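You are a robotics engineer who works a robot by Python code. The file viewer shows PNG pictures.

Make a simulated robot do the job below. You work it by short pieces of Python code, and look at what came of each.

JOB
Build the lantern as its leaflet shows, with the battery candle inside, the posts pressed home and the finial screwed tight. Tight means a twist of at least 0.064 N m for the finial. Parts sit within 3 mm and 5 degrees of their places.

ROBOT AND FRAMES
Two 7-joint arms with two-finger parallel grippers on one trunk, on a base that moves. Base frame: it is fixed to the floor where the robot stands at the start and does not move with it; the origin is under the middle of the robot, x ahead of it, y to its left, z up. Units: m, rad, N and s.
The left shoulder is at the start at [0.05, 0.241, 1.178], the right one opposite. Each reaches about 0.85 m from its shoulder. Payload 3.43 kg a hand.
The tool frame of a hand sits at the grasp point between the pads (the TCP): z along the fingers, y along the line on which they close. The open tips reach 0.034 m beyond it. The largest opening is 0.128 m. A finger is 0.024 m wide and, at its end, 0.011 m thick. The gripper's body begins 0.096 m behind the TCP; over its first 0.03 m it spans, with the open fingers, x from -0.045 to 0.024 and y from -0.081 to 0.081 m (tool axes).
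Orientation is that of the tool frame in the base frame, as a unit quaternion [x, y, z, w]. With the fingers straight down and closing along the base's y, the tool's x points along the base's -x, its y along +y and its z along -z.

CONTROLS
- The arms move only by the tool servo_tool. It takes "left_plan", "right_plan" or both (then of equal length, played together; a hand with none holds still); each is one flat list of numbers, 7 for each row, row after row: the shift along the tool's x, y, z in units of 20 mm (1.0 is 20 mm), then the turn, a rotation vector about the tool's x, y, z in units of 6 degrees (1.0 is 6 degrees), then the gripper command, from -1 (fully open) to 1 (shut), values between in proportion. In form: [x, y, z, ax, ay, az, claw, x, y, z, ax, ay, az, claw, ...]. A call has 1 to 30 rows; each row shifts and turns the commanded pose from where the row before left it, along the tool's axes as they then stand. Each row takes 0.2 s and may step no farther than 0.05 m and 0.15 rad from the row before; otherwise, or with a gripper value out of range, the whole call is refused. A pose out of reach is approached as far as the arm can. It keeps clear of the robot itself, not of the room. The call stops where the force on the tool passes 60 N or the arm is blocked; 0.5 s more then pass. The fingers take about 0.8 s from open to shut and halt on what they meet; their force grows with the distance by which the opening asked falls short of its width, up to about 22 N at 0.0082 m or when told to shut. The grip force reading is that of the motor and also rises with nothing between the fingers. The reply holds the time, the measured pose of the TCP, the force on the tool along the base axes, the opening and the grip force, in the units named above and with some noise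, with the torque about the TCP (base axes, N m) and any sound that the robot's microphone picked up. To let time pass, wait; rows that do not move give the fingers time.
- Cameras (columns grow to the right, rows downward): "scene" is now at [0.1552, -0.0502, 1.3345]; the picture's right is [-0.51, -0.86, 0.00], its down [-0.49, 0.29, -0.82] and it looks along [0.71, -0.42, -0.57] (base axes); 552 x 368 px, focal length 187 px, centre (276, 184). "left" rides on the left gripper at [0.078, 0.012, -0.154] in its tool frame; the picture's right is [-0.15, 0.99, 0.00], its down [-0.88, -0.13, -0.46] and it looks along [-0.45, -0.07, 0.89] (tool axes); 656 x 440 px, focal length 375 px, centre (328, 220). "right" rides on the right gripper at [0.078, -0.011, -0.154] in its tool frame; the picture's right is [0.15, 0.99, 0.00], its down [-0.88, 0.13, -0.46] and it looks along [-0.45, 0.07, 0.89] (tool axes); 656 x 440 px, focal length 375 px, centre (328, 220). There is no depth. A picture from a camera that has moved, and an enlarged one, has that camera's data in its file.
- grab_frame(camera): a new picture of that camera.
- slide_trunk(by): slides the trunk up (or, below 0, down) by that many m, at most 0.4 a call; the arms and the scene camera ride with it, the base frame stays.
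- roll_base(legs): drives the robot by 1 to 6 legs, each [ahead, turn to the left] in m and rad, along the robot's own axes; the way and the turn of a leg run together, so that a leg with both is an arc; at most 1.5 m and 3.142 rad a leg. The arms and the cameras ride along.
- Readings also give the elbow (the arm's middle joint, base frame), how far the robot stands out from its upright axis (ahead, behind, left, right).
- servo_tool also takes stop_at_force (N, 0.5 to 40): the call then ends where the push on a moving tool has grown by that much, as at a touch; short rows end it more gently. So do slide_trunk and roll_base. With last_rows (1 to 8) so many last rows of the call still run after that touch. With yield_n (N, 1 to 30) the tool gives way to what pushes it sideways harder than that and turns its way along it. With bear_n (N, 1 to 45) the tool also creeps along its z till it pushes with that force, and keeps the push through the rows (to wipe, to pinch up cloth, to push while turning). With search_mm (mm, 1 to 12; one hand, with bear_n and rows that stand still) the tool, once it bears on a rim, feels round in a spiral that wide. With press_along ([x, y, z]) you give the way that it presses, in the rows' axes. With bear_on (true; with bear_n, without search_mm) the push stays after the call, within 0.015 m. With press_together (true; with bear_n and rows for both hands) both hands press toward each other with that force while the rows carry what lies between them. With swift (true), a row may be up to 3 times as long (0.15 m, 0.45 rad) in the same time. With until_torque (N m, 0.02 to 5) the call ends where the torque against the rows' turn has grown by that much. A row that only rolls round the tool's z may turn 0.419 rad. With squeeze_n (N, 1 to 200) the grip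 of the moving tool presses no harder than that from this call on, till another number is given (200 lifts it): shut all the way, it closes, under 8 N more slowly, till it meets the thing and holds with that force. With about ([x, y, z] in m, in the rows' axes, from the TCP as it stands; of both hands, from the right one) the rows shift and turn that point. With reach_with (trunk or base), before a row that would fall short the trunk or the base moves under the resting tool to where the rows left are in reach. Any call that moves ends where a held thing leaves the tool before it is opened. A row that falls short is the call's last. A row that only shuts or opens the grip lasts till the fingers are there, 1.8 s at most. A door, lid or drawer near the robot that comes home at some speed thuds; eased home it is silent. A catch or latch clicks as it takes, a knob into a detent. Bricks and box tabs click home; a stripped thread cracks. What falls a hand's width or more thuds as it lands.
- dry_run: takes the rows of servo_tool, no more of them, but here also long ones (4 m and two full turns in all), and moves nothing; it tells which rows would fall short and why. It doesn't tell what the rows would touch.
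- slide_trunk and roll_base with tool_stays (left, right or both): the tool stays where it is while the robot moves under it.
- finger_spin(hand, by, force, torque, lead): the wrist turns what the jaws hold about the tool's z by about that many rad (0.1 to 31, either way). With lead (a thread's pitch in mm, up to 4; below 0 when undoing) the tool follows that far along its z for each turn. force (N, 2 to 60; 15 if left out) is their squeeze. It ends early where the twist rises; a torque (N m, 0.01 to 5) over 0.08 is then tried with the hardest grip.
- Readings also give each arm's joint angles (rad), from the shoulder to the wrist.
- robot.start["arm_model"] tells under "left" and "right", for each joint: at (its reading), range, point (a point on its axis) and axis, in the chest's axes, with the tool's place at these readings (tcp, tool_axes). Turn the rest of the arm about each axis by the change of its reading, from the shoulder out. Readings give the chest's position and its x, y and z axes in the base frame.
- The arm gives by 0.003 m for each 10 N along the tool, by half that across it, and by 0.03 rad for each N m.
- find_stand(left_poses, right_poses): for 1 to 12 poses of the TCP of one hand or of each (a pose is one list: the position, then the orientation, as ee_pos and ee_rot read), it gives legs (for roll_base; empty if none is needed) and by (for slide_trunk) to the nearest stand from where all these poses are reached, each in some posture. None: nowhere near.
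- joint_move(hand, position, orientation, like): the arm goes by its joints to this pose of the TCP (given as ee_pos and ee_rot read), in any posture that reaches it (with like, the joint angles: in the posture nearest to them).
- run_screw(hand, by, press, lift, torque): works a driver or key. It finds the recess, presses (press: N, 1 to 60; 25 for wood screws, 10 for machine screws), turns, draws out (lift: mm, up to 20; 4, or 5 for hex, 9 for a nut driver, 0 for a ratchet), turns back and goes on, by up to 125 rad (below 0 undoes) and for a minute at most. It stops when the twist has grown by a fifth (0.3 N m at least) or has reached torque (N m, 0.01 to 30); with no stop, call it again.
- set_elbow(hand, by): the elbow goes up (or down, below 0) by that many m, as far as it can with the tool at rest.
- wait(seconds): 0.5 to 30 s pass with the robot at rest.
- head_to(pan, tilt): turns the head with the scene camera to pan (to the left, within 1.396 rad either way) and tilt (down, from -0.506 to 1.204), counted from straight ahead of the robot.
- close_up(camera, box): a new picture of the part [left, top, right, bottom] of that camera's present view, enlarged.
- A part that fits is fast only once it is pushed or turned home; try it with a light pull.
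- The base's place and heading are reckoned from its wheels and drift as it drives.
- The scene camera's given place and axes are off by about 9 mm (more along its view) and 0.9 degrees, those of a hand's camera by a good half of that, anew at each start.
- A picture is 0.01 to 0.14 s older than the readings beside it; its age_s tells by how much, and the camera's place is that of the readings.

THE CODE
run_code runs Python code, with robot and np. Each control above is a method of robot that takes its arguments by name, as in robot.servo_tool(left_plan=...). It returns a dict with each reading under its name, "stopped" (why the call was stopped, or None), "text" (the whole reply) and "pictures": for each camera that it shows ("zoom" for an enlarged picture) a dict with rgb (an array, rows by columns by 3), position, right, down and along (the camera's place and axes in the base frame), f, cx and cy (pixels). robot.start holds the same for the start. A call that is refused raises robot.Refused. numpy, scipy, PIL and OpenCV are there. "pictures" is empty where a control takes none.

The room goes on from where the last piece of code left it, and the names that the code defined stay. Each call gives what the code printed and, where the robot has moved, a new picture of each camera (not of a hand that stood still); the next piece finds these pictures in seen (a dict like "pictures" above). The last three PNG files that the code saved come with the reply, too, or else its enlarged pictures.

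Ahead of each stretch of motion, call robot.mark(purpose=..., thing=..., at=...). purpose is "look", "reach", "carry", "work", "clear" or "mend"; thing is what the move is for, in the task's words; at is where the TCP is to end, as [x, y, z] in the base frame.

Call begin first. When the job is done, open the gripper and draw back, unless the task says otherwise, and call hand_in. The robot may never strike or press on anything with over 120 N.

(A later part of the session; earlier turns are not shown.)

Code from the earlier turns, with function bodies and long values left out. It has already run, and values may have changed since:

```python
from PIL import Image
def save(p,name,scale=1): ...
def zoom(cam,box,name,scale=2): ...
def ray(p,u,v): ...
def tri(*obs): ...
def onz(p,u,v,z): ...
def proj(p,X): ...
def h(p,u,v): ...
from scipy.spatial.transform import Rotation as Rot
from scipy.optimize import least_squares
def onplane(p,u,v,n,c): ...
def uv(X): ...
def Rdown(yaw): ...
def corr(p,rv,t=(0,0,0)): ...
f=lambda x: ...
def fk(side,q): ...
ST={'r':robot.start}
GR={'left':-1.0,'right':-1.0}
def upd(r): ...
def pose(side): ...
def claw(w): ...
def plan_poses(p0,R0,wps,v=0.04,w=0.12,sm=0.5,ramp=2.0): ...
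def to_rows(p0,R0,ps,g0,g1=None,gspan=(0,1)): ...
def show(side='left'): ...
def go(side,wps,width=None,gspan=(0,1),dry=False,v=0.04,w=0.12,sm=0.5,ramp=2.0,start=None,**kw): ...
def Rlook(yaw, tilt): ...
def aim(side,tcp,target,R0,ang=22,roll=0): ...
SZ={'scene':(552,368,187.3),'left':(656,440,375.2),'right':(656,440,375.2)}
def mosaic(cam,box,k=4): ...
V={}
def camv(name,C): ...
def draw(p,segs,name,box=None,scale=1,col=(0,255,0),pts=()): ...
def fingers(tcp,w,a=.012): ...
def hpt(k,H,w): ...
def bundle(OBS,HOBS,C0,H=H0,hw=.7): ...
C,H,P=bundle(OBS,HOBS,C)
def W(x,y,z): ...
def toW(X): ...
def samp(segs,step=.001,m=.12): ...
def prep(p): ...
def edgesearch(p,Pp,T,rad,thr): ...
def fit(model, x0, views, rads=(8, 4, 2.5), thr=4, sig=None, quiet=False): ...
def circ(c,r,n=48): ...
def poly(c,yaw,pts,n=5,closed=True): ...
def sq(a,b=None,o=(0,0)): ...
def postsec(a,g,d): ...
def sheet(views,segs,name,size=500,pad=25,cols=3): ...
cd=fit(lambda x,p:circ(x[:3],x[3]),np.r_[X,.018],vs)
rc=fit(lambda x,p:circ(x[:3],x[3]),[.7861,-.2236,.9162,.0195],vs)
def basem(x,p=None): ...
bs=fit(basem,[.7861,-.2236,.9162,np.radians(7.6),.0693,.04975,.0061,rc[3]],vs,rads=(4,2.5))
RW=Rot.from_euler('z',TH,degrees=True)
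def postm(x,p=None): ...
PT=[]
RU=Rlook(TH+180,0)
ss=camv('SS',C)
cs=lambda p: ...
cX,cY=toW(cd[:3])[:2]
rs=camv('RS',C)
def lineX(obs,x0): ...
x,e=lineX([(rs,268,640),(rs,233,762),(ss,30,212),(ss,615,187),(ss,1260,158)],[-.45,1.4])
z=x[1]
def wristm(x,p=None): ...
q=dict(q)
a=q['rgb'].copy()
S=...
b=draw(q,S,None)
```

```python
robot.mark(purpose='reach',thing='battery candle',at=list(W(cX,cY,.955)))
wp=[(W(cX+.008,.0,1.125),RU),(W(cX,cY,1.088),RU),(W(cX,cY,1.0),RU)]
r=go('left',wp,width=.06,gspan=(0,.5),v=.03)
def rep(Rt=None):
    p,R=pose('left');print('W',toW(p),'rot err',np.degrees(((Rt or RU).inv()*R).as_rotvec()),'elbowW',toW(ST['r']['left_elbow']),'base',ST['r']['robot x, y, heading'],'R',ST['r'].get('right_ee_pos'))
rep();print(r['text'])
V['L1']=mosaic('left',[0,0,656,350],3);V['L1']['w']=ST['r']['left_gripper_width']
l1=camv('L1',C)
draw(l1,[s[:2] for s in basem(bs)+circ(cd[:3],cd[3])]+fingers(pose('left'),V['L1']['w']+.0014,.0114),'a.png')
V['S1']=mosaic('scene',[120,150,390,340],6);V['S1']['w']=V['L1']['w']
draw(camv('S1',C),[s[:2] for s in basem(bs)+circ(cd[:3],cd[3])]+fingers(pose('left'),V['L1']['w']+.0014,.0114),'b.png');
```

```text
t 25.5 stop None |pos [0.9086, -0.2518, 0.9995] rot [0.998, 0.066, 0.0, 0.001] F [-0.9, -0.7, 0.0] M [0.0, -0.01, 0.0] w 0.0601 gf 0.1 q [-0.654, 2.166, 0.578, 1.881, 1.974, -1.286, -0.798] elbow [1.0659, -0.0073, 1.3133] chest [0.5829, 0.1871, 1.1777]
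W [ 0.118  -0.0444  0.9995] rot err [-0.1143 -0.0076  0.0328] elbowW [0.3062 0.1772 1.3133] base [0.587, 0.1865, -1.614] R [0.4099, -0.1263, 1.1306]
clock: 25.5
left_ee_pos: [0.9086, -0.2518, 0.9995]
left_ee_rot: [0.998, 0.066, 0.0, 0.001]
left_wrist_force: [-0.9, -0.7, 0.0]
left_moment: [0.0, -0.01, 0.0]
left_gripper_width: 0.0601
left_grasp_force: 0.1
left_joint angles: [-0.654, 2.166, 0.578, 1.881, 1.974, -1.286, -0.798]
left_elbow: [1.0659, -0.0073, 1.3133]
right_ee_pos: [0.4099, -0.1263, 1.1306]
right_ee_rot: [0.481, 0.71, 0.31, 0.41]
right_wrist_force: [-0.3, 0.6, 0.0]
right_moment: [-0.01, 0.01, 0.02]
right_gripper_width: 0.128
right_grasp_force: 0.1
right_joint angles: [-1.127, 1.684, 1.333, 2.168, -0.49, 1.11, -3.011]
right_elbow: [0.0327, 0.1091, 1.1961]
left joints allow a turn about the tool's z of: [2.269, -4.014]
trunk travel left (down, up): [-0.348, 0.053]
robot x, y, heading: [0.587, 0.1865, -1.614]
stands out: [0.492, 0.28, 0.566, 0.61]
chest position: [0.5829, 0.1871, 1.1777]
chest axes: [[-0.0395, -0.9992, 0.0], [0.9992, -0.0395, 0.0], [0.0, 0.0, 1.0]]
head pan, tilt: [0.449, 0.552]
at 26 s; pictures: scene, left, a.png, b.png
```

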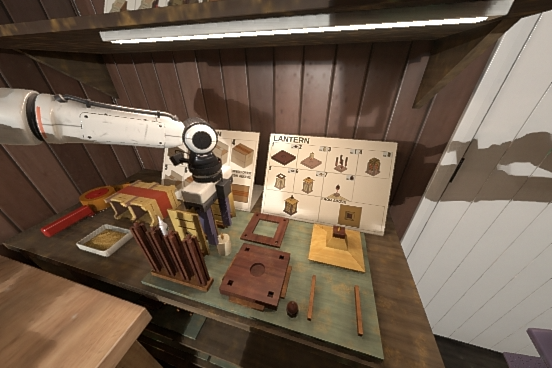

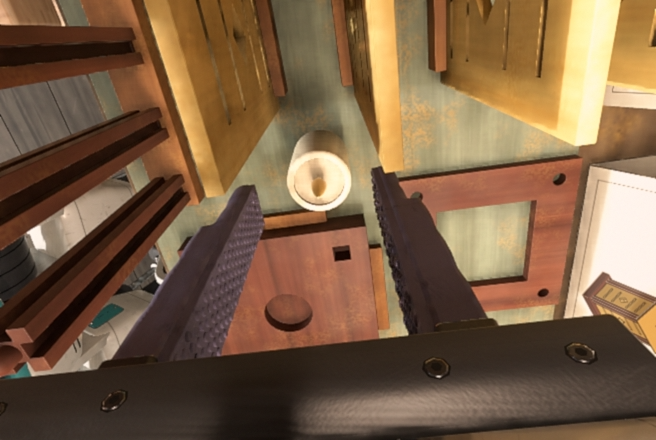

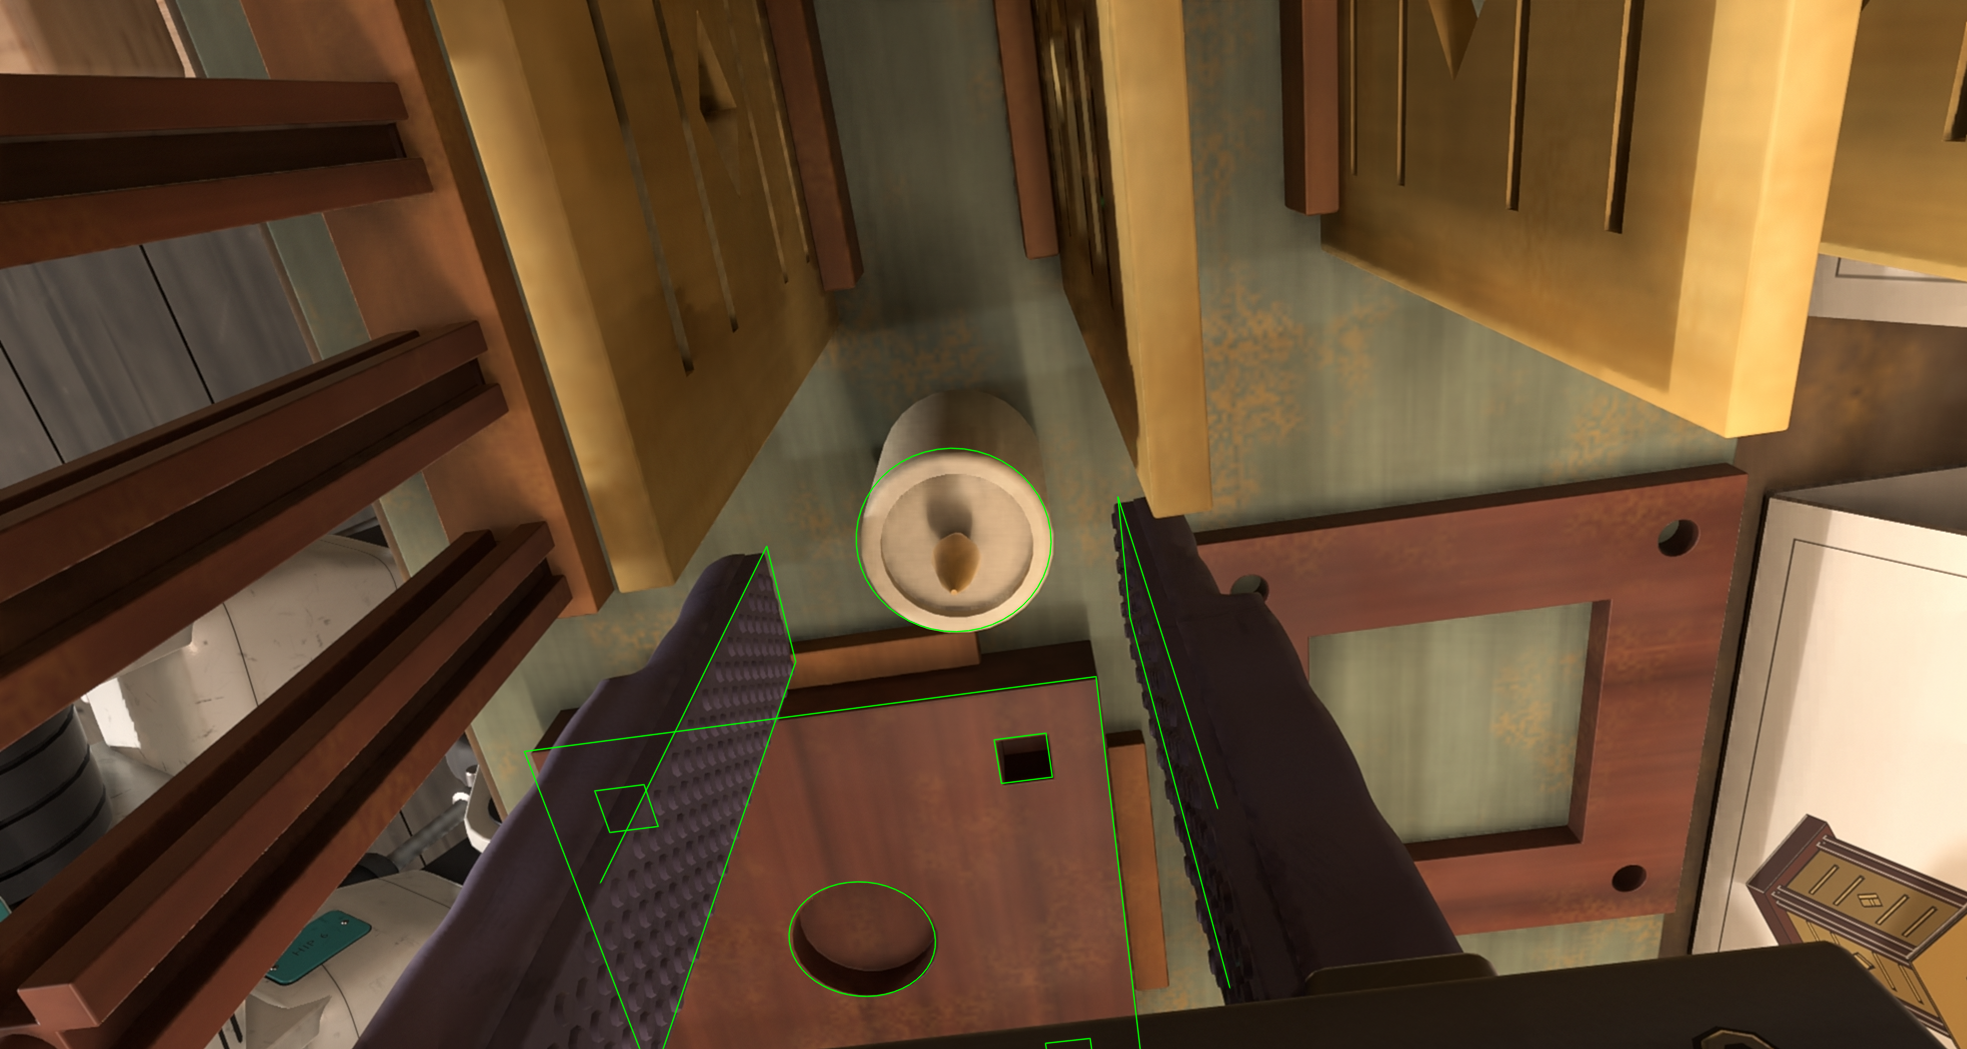

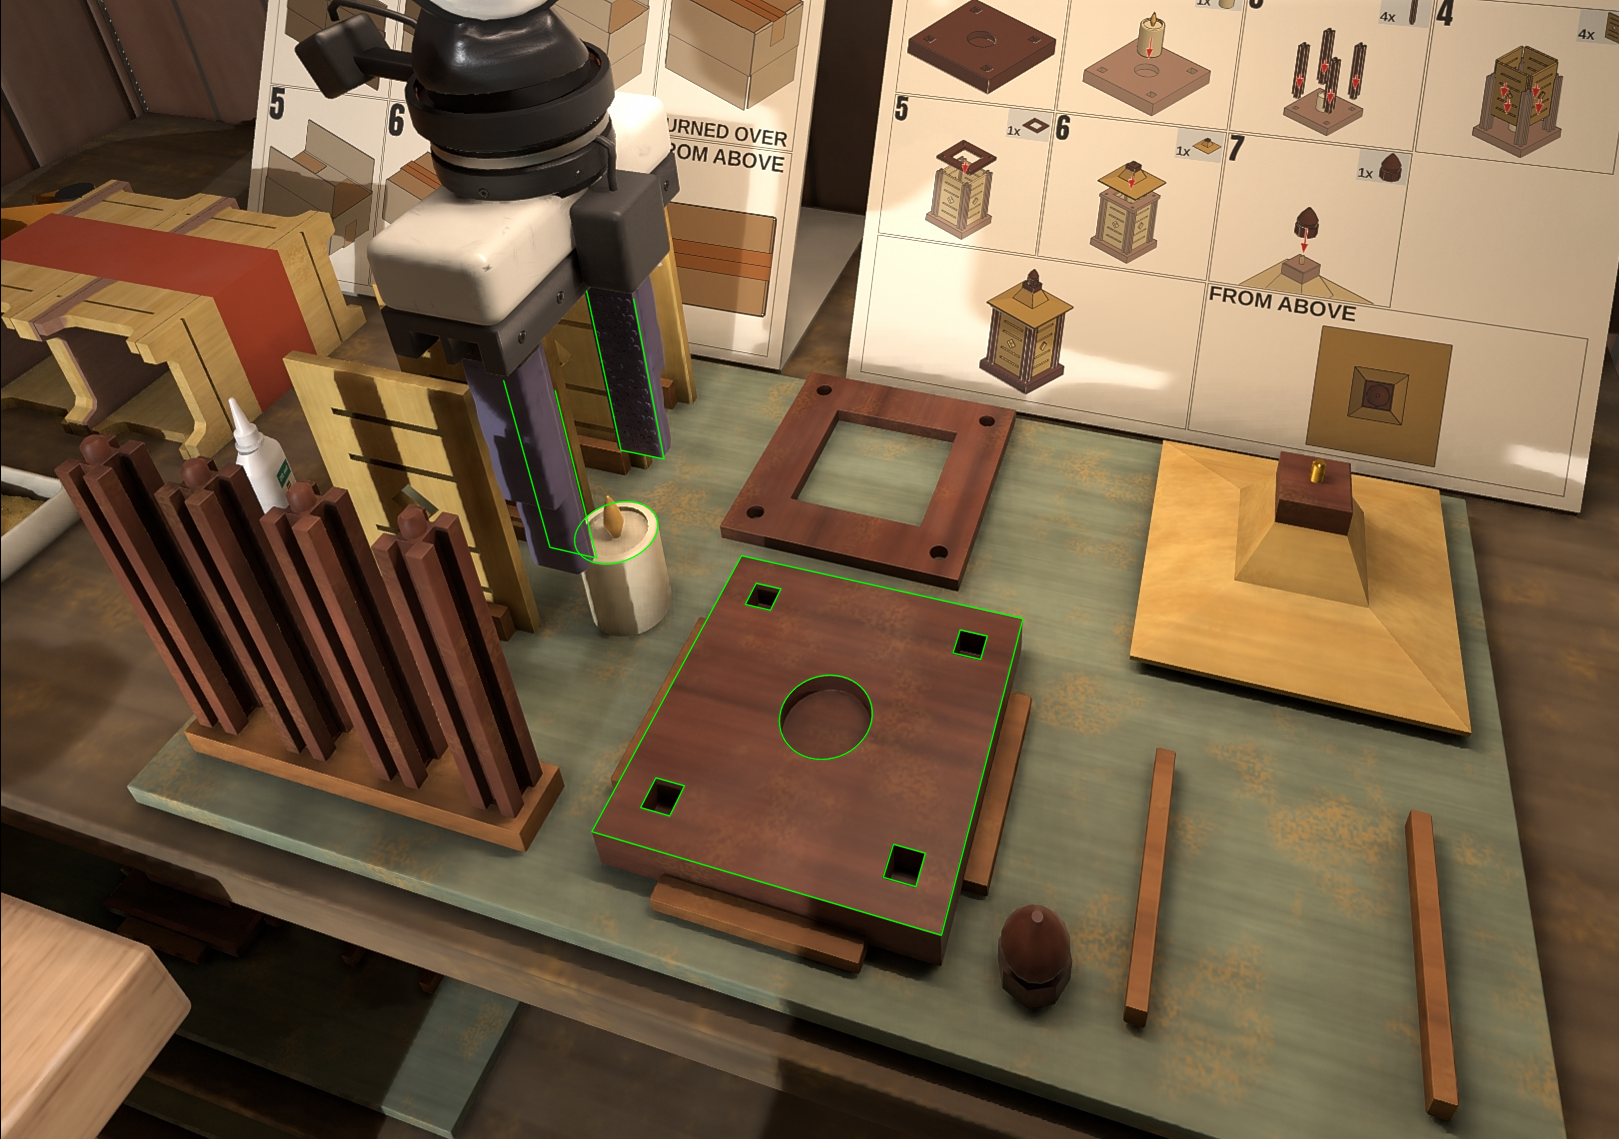

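```python
def camM(p):
    M=np.stack([p['right'],p['down'],p['along']],1);U,_,Vt=np.linalg.svd(M);return U@Vt
for n in ('L0','L1'):
    p,R=V[n]['ltcp'];print(R.inv().apply(V[n]['position']-p),(R.inv().as_matrix()@camM(V[n])).T.ravel())
def grip(width,rows=1,side='left',**kw):
    g=claw(width);r=upd(robot.servo_tool(**{side+'_plan':[0,0,0,0,0,0,g]*rows},**kw));GR[side]=g;show(side);return r
r=go('left',[(W(cX,cY,.956),RU)],v=.025)
r=grip(0,squeeze_n=12);rep()
if .033<ST['r']['left_gripper_width']<.04:
    robot.mark(purpose='carry',thing='battery candle',at=list(W(0,0,.971)))
    r=go('left',[(W(cX,cY,.997),RU),(W(0,0,.997),RU),(W(0,0,.985),RU)],v=.03,sm=.35);rep()
    def around(cam,X,rad,k=6):
        p=robot.grab_frame(camera=cam)['pictures'][cam];p=corr(p,C[cam][:3],C[cam][3:]);X=np.atleast_2d(X)
        a=proj(p,X);m=rad*p['f']/((X-p['position'])@p['along']).min()*1.2;Wd,Hd,_=SZ[cam]
        box=[max(0,int(a[:,0].min()-m)),max(0,int(a[:,1].min()-m)),min(Wd,int(a[:,0].max()+m)),min(Hd,int(a[:,1].max()+m))]
        q=mosaic(cam,box,k);q['w']=ST['r']['left_gripper_width'];return corr(q,C[cam][:3],C[cam][3:])
    vs=[around(c,W(0,0,.94),.06,k) for c,k in [('left',4),('scene',6),('right',6)]]
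    p,R=pose('left');top=p+R.apply([0,0,.956-.9459]);bot=top-[0,0,.0523]
    sheet(vs,circ(top,.0187)+circ(bot,.0187)+[(a,b,(255,0,0)) for a,b,_ in circ(rc[:3],rc[3])],'a.png',600)
```

```text
[ 0.077   0.0113 -0.1549] [-0.1477  0.989   0.0006 -0.8804 -0.1312 -0.4557 -0.4506 -0.0679  0.8902]
[ 0.0758  0.0107 -0.1545] [-0.1479  0.989   0.0016 -0.8802 -0.1309 -0.4563 -0.451  -0.0689  0.8898]
t 26.6 stop None |pos [0.9082, -0.2509, 0.9564] rot [0.998, 0.067, 0.0, 0.0] F [-0.3, -0.2, -0.4] M [-0.02, 0.03, 0.01] w 0.0601 gf 0.2 q [-0.744, 2.169, 0.546, 1.897, 1.911, -1.18, -0.773] elbow [1.0656, -0.0198, 1.2993] chest [0.5829, 0.1872, 1.1777]
t 28.3 stop None |pos [0.9081, -0.2509, 0.9565] rot [0.998, 0.067, 0.0, 0.0] F [-0.5, 0.6, -0.2] M [0.02, 0.01, -0.01] w 0.0369 gf 11.4 q [-0.744, 2.169, 0.548, 1.897, 1.913, -1.18, -0.773] elbow [1.0656, -0.0198, 1.2993] chest [0.5829, 0.1871, 1.1777]
W [ 0.1176 -0.0434  0.9565] rot err [-0.     -0.     -0.0815] elbowW [0.3043 0.1648 1.2993] base [0.587, 0.1865, -1.614] R [0.4099, -0.1263, 1.1305]
t 30.3 stop None |pos [0.7857, -0.2257, 0.9854] rot [0.998, 0.067, 0.0, 0.0] F [-0.2, 1.0, 0.0] M [0.0, 0.02, 0.0] w 0.0369 gf 11.4 q [-0.803, 2.398, 0.773, 2.032, 1.991, -1.166, -0.421] elbow [1.0146, -0.0625, 1.3329] chest [0.583, 0.1871, 1.1778]
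W [-0.0004 -0.0023  0.9854] rot err [-0.     -0.     -0.0815] elbowW [0.2481 0.1292 1.3329] base [0.587, 0.1865, -1.614] R [0.41, -0.1263, 1.1306]
at 30 s; pictures: scene, left, a.png
```

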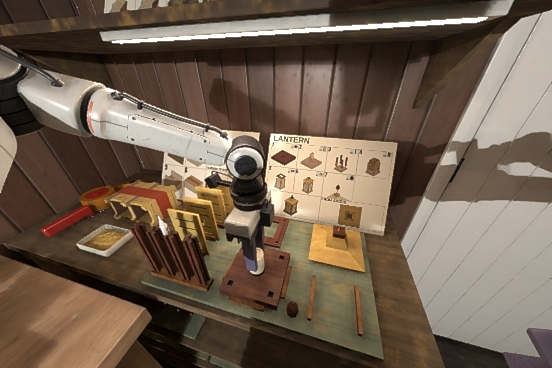

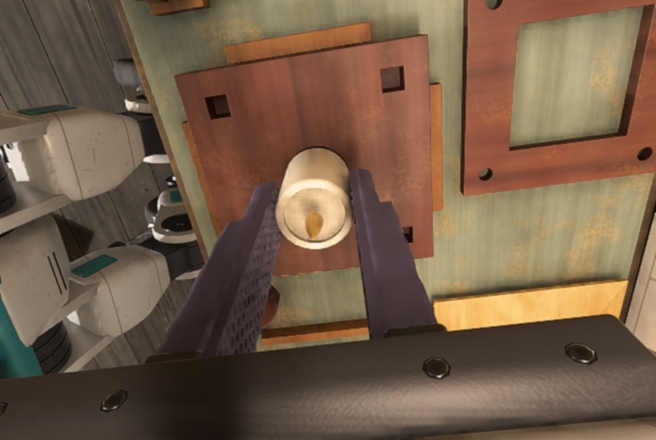

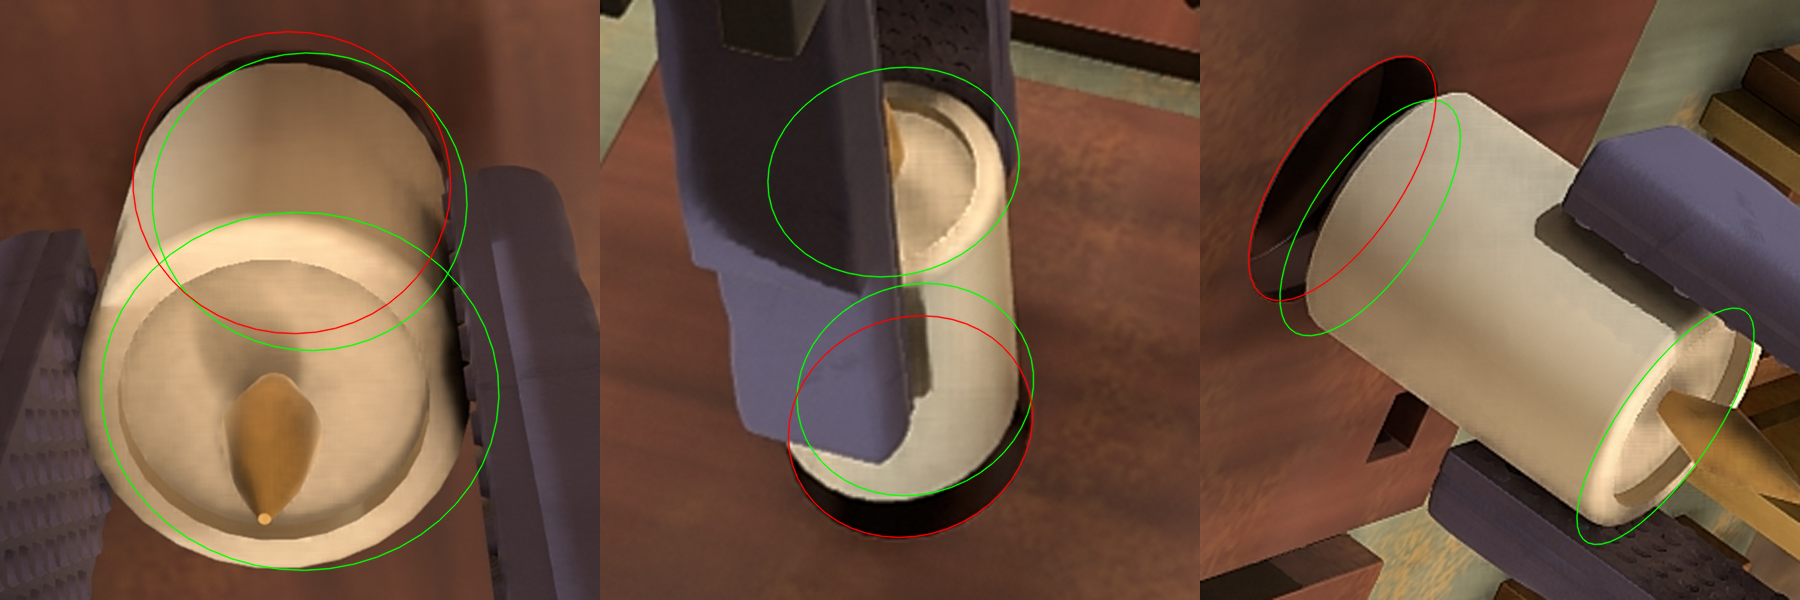

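```python
p,R=pose('left');raw=robot.grab_frame(camera='left')['pictures']['left']
print('cam in tool',R.inv().apply(raw['position']-p))
for k in range(3):
    g=robot.grab_frame(camera='left');print(g['text'],g['pictures']['left']['position'])
def framem(x,p=None):
    S=poly(x[:3],x[3],sq(x[4]),16)+poly(x[:3],x[3],sq(x[5]),10)
    for c in sq(x[6]): S+=circ(np.array(x[:3])+Rot.from_euler('z',x[3]).apply([*c,0]),x[7],12)
    return S
v0=[camv(n,C) for n in ('L0','S0','R0')]
fc=np.mean([P[k] for k in ('gBL','gBR','gFL','gFR')],0)
fr=fit(framem,np.r_[fc,np.radians(7.2),.0635,.0357,.0497,.0042],v0,rads=(4,2.5));print('frame',fr,toW(fr[:3]),np.degrees(fr[3]))
def wshift(p,t,rv=(0,0,0)):
    q=dict(p);Rr=Rot.from_rotvec(rv)
    for a in ('right','down','along'): q[a]=Rr.apply(p[a])
    q['position']=p['position']+np.array(t);return q
def locate(p,segs,rads=(20,10,5,2.5),sr=.0015,st=.003,quiet=False):
    Pp,T=samp(segs);x=np.zeros(6);prep(p)
    for rad in rads:
        e=edgesearch(wshift(p,x[:3],x[3:]),Pp,T,rad,4)
        f=lambda x:np.r_[((proj(wshift(p,x[:3],x[3:]),Pp)-e[0])*e[1]).sum(1)[e[2]],x[:3]/st,x[3:]/sr]
        s=least_squares(f,x,loss='cauchy',f_scale=max(.7,rad/4),x_scale=.001);x=s.x
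    if not quiet: print('locate',p['cam'],'dW mm',(RW.inv().apply(x[:3])*1e3).round(2),'rot deg',np.degrees(RW.inv().apply(x[3:])).round(2),'n',e[2].sum(),'med',np.median(np.abs(s.fun[:-6])).round(2))
    return wshift(p,x[:3],x[3:])
V['L2']=mosaic('left',[150,0,656,330],3);l2=locate(camv('L2',C),basem(bs)+framem(fr))
l0=locate(camv('L0',C),basem(bs)+framem(fr));l1=locate(camv('L1',C),basem(bs)+framem(fr))
draw(l2,[s[:2] for s in basem(bs)+framem(fr)],'a.png')
for q,l in [([-0.124, 1.951, 0.663, 2.049, 2.162, -1.82, -0.691],l0),([-0.654, 2.166, 0.578, 1.881, 1.974, -1.286, -0.798],l1),(ST['r']['left_joint angles'],l2)]:
    t,Rk,_=fk('left',q);Rc=np.array(ST['r']['chest axes']).T;pk=np.array(ST['r']['chest position'])+Rc@t
    p,R=l['ltcp'];print('fk',toW(pk),'read',toW(p),'true cam in read tool',R.inv().apply(l['position']-p),'in fk',R.inv().apply(l['position']-pk))
```

```text
cam in tool [ 0.077   0.0085 -0.1537]
taken [ 0.8631 -0.2238  1.1391]
taken [ 0.8631 -0.2238  1.1391]
taken [ 0.8631 -0.2238  1.1391]
fit [(106, 152, 0.36), (152, 152, 0.51), (152, 152, 0.15)]
frame [ 0.8365 -0.3756  0.9038  0.124   0.0635  0.0359  0.0497  0.0045] [ 0.0301 -0.1575  0.9038] 7.10207229166558
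locate left dW mm [ 2.29 -0.63  1.76] rot deg [ 0.07 -0.1  -0.06] n 240 med 0.32
locate left dW mm [ 1.34 -0.39 -0.23] rot deg [ 0.04  0.14 -0.08] n 281 med 0.25
locate left dW mm [ 2.18 -0.11  1.29] rot deg [ 0.05  0.17 -0.08] n 205 med 0.18
fk [0.145  0.0668 1.1504] read [0.1446 0.0664 1.1489] true cam in read tool [ 0.0778  0.019  -0.1506] in fk [ 0.0775  0.0194 -0.1491]
fk [ 0.1177 -0.0432  1.0005] read [ 0.118  -0.0444  0.9995] true cam in read tool [ 0.0774  0.0181 -0.1517] in fk [ 0.0777  0.0193 -0.1507]
fk [0.0011 0.0001 0.9856] read [-0.0004 -0.0023  0.9854] true cam in read tool [ 0.0787  0.0164 -0.1514] in fk [ 0.0772  0.0187 -0.1512]
at 30 s; pictures: a.png
```

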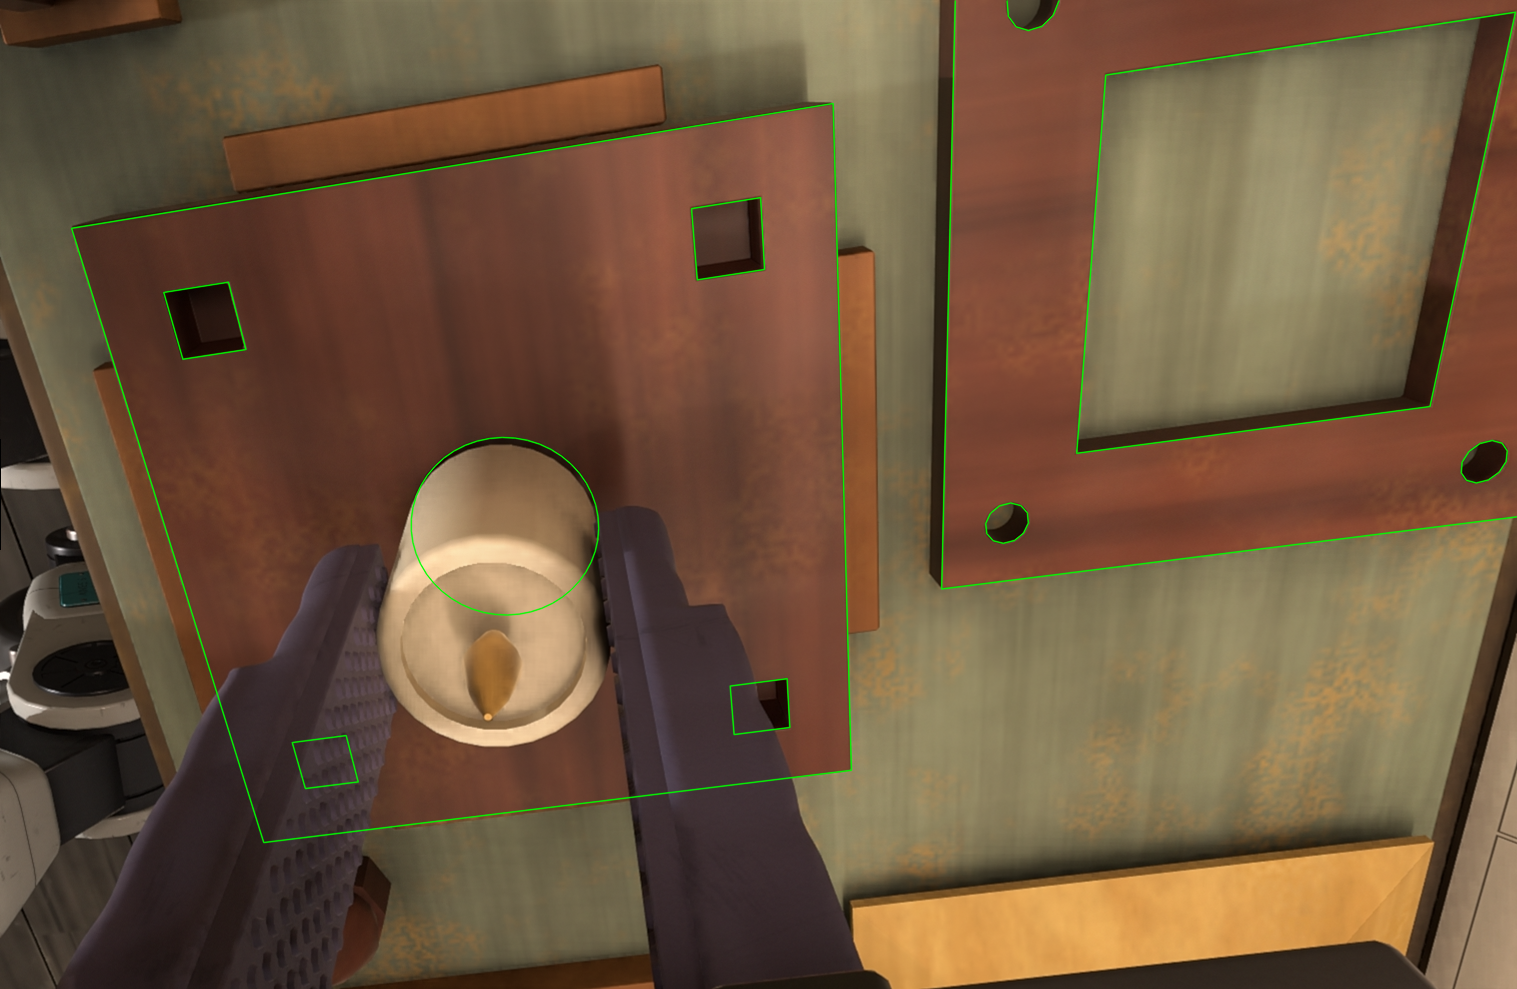

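```python
def sil(p,a,b,r,n=12):
    a=np.array(a);b=np.array(b);ax=(b-a)/np.linalg.norm(b-a);d=p['position']-a;d-=ax*(d@ax);D=np.linalg.norm(d);d/=D;s=np.cross(ax,d);c=r/D
    return [(a+r*(c*d+k*np.sqrt(1-c*c)*s),b+r*(c*d+k*np.sqrt(1-c*c)*s),n) for k in (-1,1)]
def neararc(p,c,r,n=48,lim=.2,sign=1):
    d=p['position']-np.array(c);a0=np.arctan2(d[1],d[0])+(0 if sign>0 else np.pi);h_=np.arccos(lim);m=int(n*h_/np.pi)
    a=np.linspace(a0-h_,a0+h_,m+1);Q=np.array(c)+np.c_[np.cos(a),np.sin(a),0*a]*r/np.cos(h_/m);return [(Q[i],Q[i+1],1) for i in range(m)]
def candm(x,p):
    b=np.array(x[:3]);S=sil(p,b+[0,0,.002],b+[0,0,.048],x[3])+neararc(p,b+[0,0,.0015],x[3])
    if p['cam']=='scene': S=S[1:2]+S[2:]
    return S
vv=[l2,vs[1],vs[2]]
x=fit(candm,np.r_[W(0,0,.9228),.0187],vv,rads=(12,6,3));print(toW(x[:3]),x[3])
print('flame',toW(onz(l2,488,717,x[2]+.0747)))
sheet(vv,lambda p:candm(x,p)+[(a,b,(255,0,0)) for a,b,_ in circ(rc[:3],rc[3])],'a.png',600);
```

```text
fit [(44, 44, 0.27), (32, 32, 0.44), (37, 44, 0.26)]
[0.0014 0.     0.9238] 0.019029820453626136
flame [ 0.0019 -0.0001  0.9985]
at 30 s; pictures: a.png
```

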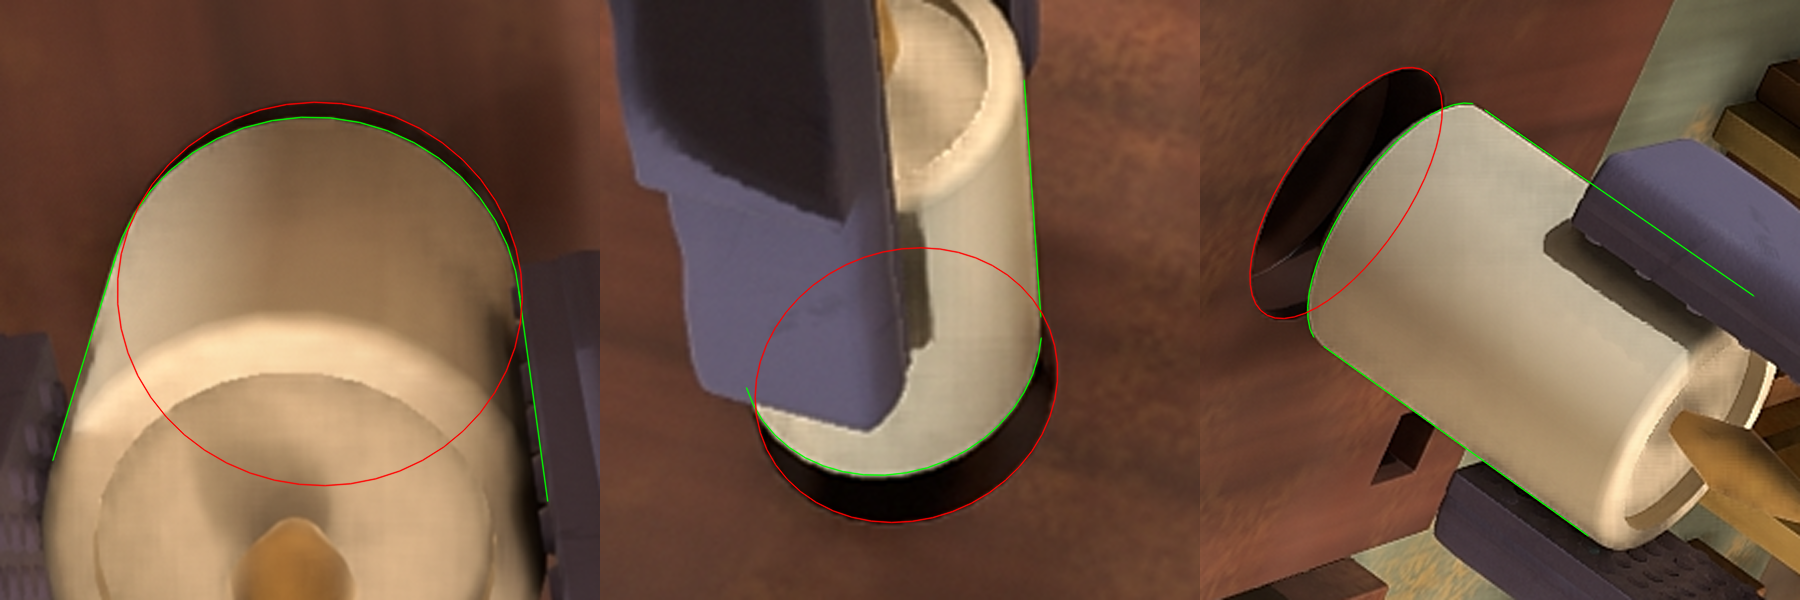

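```python
def fkpose():
    r=ST['r'];t,Rk,_=fk('left',r['left_joint angles']);Rc=np.array(r['chest axes']).T
    return np.array(r['chest position'])+Rc@t,Rot.from_matrix(Rc@Rk)
def rep(Rt=None):
    p,R=pose('left');pk,Rk=fkpose();Rt=RU if Rt is None else Rt
    print('  readW',toW(p),'fkW',toW(pk),'roterrW',np.degrees(RW.inv().apply((R*Rt.inv()).as_rotvec())).round(2),np.degrees(RW.inv().apply((Rk*Rt.inv()).as_rotvec())).round(2),'elbowW',toW(ST['r']['left_elbow']).round(3),'FW',RW.inv().apply(ST['r']['left_wrist_force']).round(1))
    for l in ST['r']['text'].split('\n'):
        if not l.startswith(('clock','left_','right_','trunk','robot x','stands','chest','head','left joints','right joints')): print('  >>',l)
def rel(steps,width=None,**kw):
    p,R=pose('left');rows=[];g=GR['left'] if width is None else claw(width)
    for s in steps:
        d=RW.apply(np.array(s[:3])*1e-3);rv=RW.apply(np.radians(s[3:6])) if len(s)>3 else np.zeros(3)
        rows+=list(R.inv().apply(d)/.02)+list(np.degrees(R.inv().apply(rv))/6)+[g];R=Rot.from_rotvec(rv)*R
    r=upd(robot.servo_tool(left_plan=[float(x) for x in rows],**kw));GR['left']=g;show();return r
r=rel([(-1.4,0,-2.5),(0,0,-2.5)]+[(0,0,-1.5)]*9,stop_at_force=4);rep()
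vs=[around(c,W(0,0,.94),.06,k) for c,k in [('scene',6),('right',6)]]
x=fit(candm,np.r_[fkpose()[0]-[0,0,.0618],.019],vs,rads=(6,3));print(toW(x[:3]),x[3])
sheet(vs,lambda p:candm(x,p)+[(a,b,(255,0,0)) for a,b,_ in circ(rc[:3],rc[3])],'a.png',600)
y=fit(lambda x,p:neararc(p,[rc[0],rc[1],x[0]],rc[3],sign=-1,lim=.6),[.9086],v0,rads=(6,3));print('seat floor',y)
```

```text
t 32.8 stop None |pos [0.7838, -0.2239, 0.9683] rot [0.998, 0.067, 0.0, 0.0] F [-0.1, -0.3, 2.4] M [0.03, -0.02, -0.01] w 0.0369 gf 10.4 q [-0.836, 2.412, 0.756, 2.037, 1.958, -1.124, -0.403] elbow [1.0099, -0.0695, 1.3274] chest [0.5829, 0.1872, 1.1778]
  readW [-0.002  -0.0002  0.9683] fkW [-0.0007 -0.0001  0.969 ] roterrW [0.   0.   0.08] [-0.05 -0.08 -0.04] elbowW [0.242 0.123 1.327] FW [-0.1 -0.3  2.4]
fit [(17, 32, 0.13), (21, 44, 0.07)]
[ 0.0004 -0.0006  0.9084] 0.018956134066365517
fit [(14, 14, 0.19), (14, 14, 0.51), (14, 14, 0.27)]
seat floor [0.907]
at 33 s; pictures: scene, left, a.png
```

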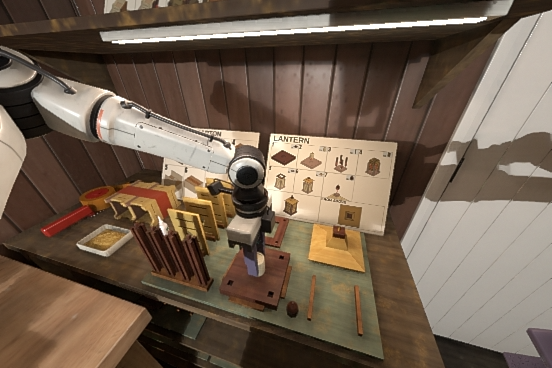

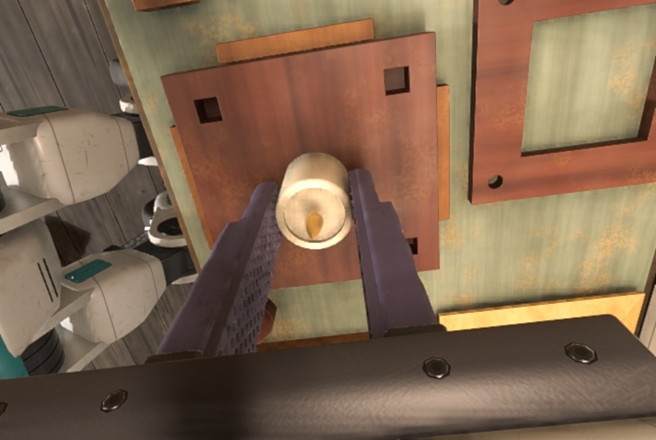

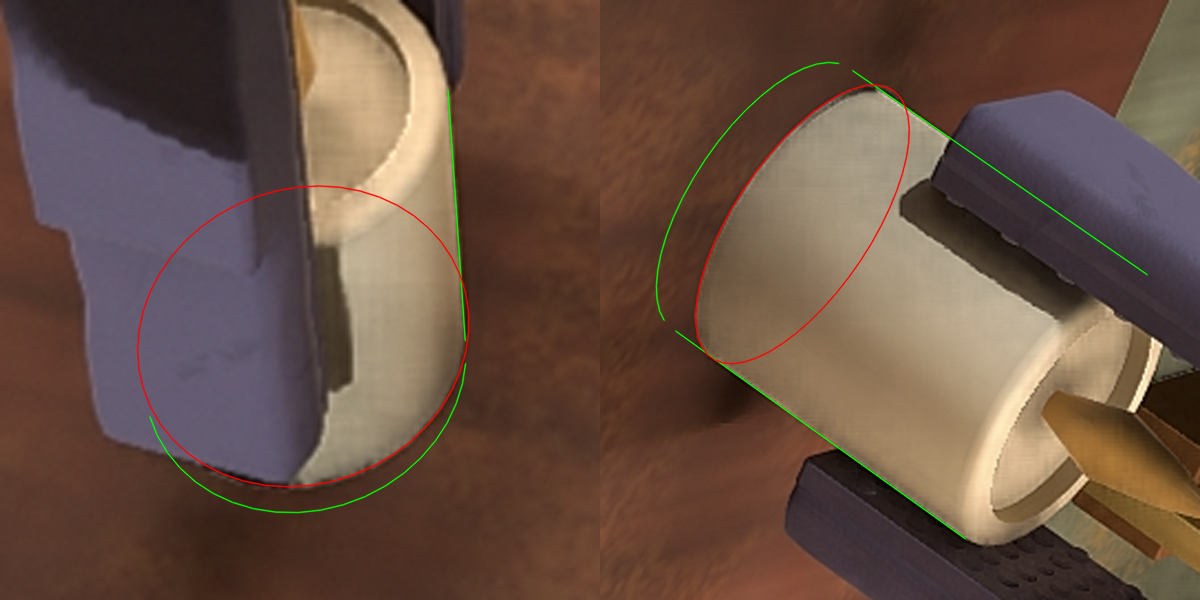

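```python
def readpose(side):
    r=ST['r'];return np.array(r[side+'_ee_pos'],float),Rot.from_quat(r[side+'_ee_rot'])
def pose(side): return fkpose() if side=='left' else readpose(side)
def rep(Rt=None):
    p,R=readpose('left');pk,Rk=fkpose();Rt=RU if Rt is None else Rt
    print('  readW',toW(p),'fkW',toW(pk),'roterrW',np.degrees(RW.inv().apply((R*Rt.inv()).as_rotvec())).round(2),np.degrees(RW.inv().apply((Rk*Rt.inv()).as_rotvec())).round(2),'elbowW',toW(ST['r']['left_elbow']).round(3),'FW',RW.inv().apply(ST['r']['left_wrist_force']).round(1))
    for l in ST['r']['text'].split('\n'):
        if not l.startswith(('clock','left_','right_','trunk','robot x','stands','chest','head','left joints','right joints')) or ('mean' in l and not l.startswith('right')): print('  >>',l)
def show(side='left'):
    r=ST['r'];print('t',r['clock'],'stop',r['stopped'],'| F',r[side+'_wrist_force'],'M',r[side+'_moment'],'w',r[side+'_gripper_width'],'gf',r[side+'_grasp_force'],'q',r[side+'_joint angles'],'chest',r['chest position'])
robot.mark(purpose='clear',thing='battery candle',at=list(W(0,0,1.025)))
grip(.05)
RX=[.1138+.0446*i for i in range(4)];RY=.0597;ZG=1.045
robot.mark(purpose='reach',thing='first post',at=list(W(RX[0],RY,ZG)))
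go('left',[(W(0,0,1.028),RU),(W(.06,RY,ZG),RU),(W(RX[0],RY,ZG),RU)],v=.03,sm=.35);rep()
def postfull(x,L=.151): # x: top centre, rotvec (base axes)
    R=Rot.from_rotvec(x[3:6])*RW;return np.array(x[:3]),R
def look(X,rad,ks=(4,6,6),cams=('left','scene','right')): return [around(c,X,rad,k) for c,k in zip(cams,ks)]
vs=look([W(RX[0],RY,1.06),W(RX[0],RY,.91)],.04)
sheet(vs,postm(PT[0])+fingers(pose('left'),ST['r']['left_gripper_width']+.0014,.0114),'a.png',600);
```

```text
t 33.6 stop None | F [-0.3, -0.2, 0.9] M [0.01, 0.01, -0.01] w 0.0501 gf 0.0 q [-0.838, 2.412, 0.756, 2.037, 1.957, -1.122, -0.401] chest [0.5829, 0.1872, 1.1778]
t 35.8 stop None | F [0.6, -1.0, 0.6] M [0.02, 0.0, 0.02] w 0.0501 gf 0.1 q [-0.377, 1.908, 0.634, 2.234, 1.96, -1.555, -0.574] chest [0.583, 0.1872, 1.1778]
  readW [0.1137 0.0582 1.0434] fkW [0.1142 0.0594 1.0451] roterrW [ 0.01  0.11 -0.03] [-0.09  0.1  -0.1 ] elbowW [0.357 0.235 1.276] FW [ 0.5 -1.1  0.6]
at 36 s; pictures: scene, left, a.png
```

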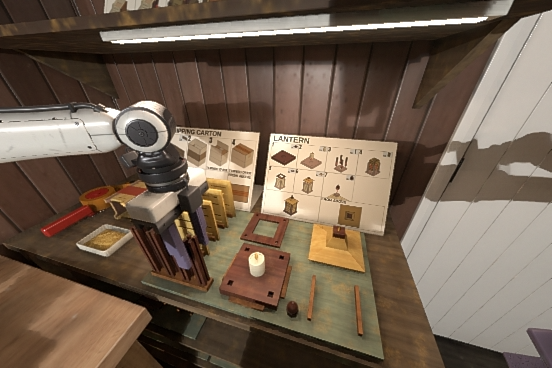

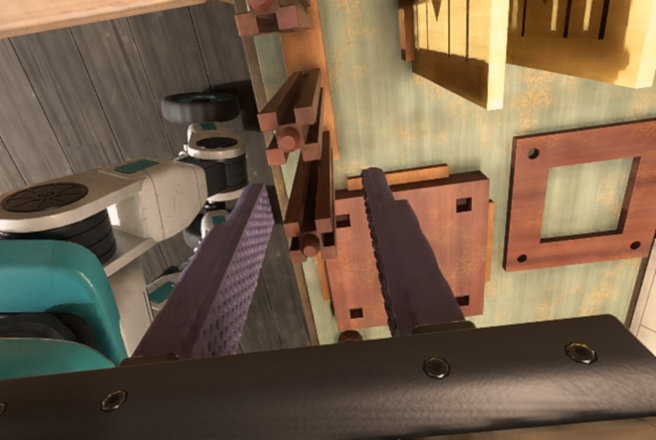

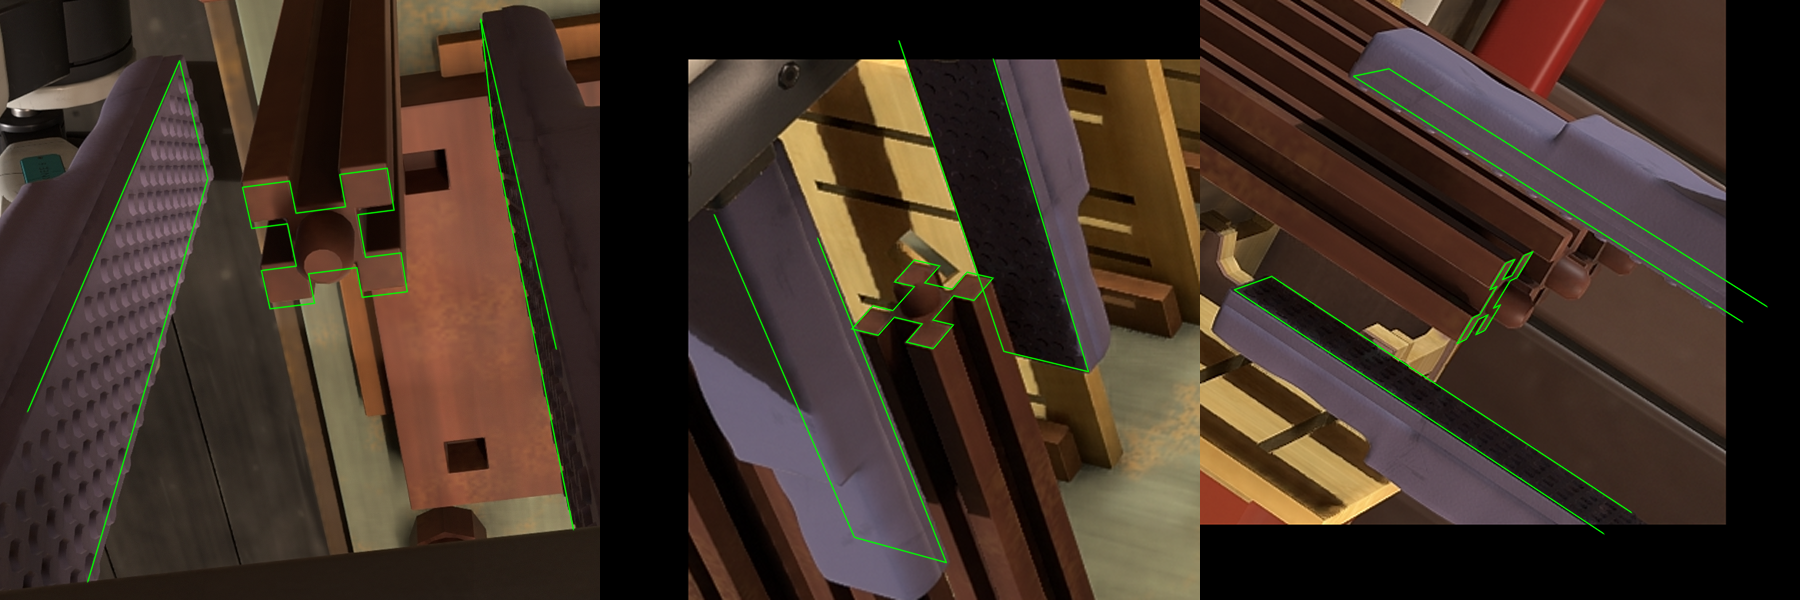

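```python
grip(0,squeeze_n=200);rep()
HP=.0497;HOLES={'BR':(-HP,-HP),'FR':(-HP,HP),'BL':(HP,-HP),'FL':(HP,HP)}
robot.mark(purpose='carry',thing='first post',at=list(W(-HP,-HP,1.055)))
rel([(0,0,5),(0,0,10),(0,0,10)],stop_at_force=15);rep()
vs=look([W(RX[0],RY,.93)],.035,ks=(6,6),cams=('scene','right'))
sheet(vs,poly(W(RX[0],RY,.8936+.025),RW,sq(.006)),'a.png',700,pad=70);
```

```text
t 36.8 stop None | F [-0.8, 0.4, -0.1] M [0.04, -0.02, 0.0] w 0.0195 gf 21.9 q [-0.379, 1.909, 0.634, 2.232, 1.96, -1.555, -0.574] chest [0.5829, 0.1871, 1.1778]
  readW [0.1136 0.0583 1.0433] fkW [0.1144 0.059  1.0449] roterrW [ 0.    0.   -0.03] [-0.01  0.06 -0.02] elbowW [0.357 0.235 1.276] FW [-0.7  0.5 -0.1]
  >> left_mean force: [-0.05, -0.08, 0.08]
t 38.2 stop None | F [-0.1, -0.1, -0.9] M [-0.02, -0.04, 0.03] w 0.0195 gf 21.9 q [-0.36, 1.925, 0.691, 2.203, 2.018, -1.611, -0.578] chest [0.5829, 0.1872, 1.1776]
  readW [0.1129 0.0594 1.0678] fkW [0.1132 0.0604 1.0688] roterrW [-0.11  0.01 -0.03] [-0.01  0.02 -0.13] elbowW [0.354 0.238 1.285] FW [-0.1 -0.1 -0.9]
at 38 s; pictures: scene, left, a.png
```

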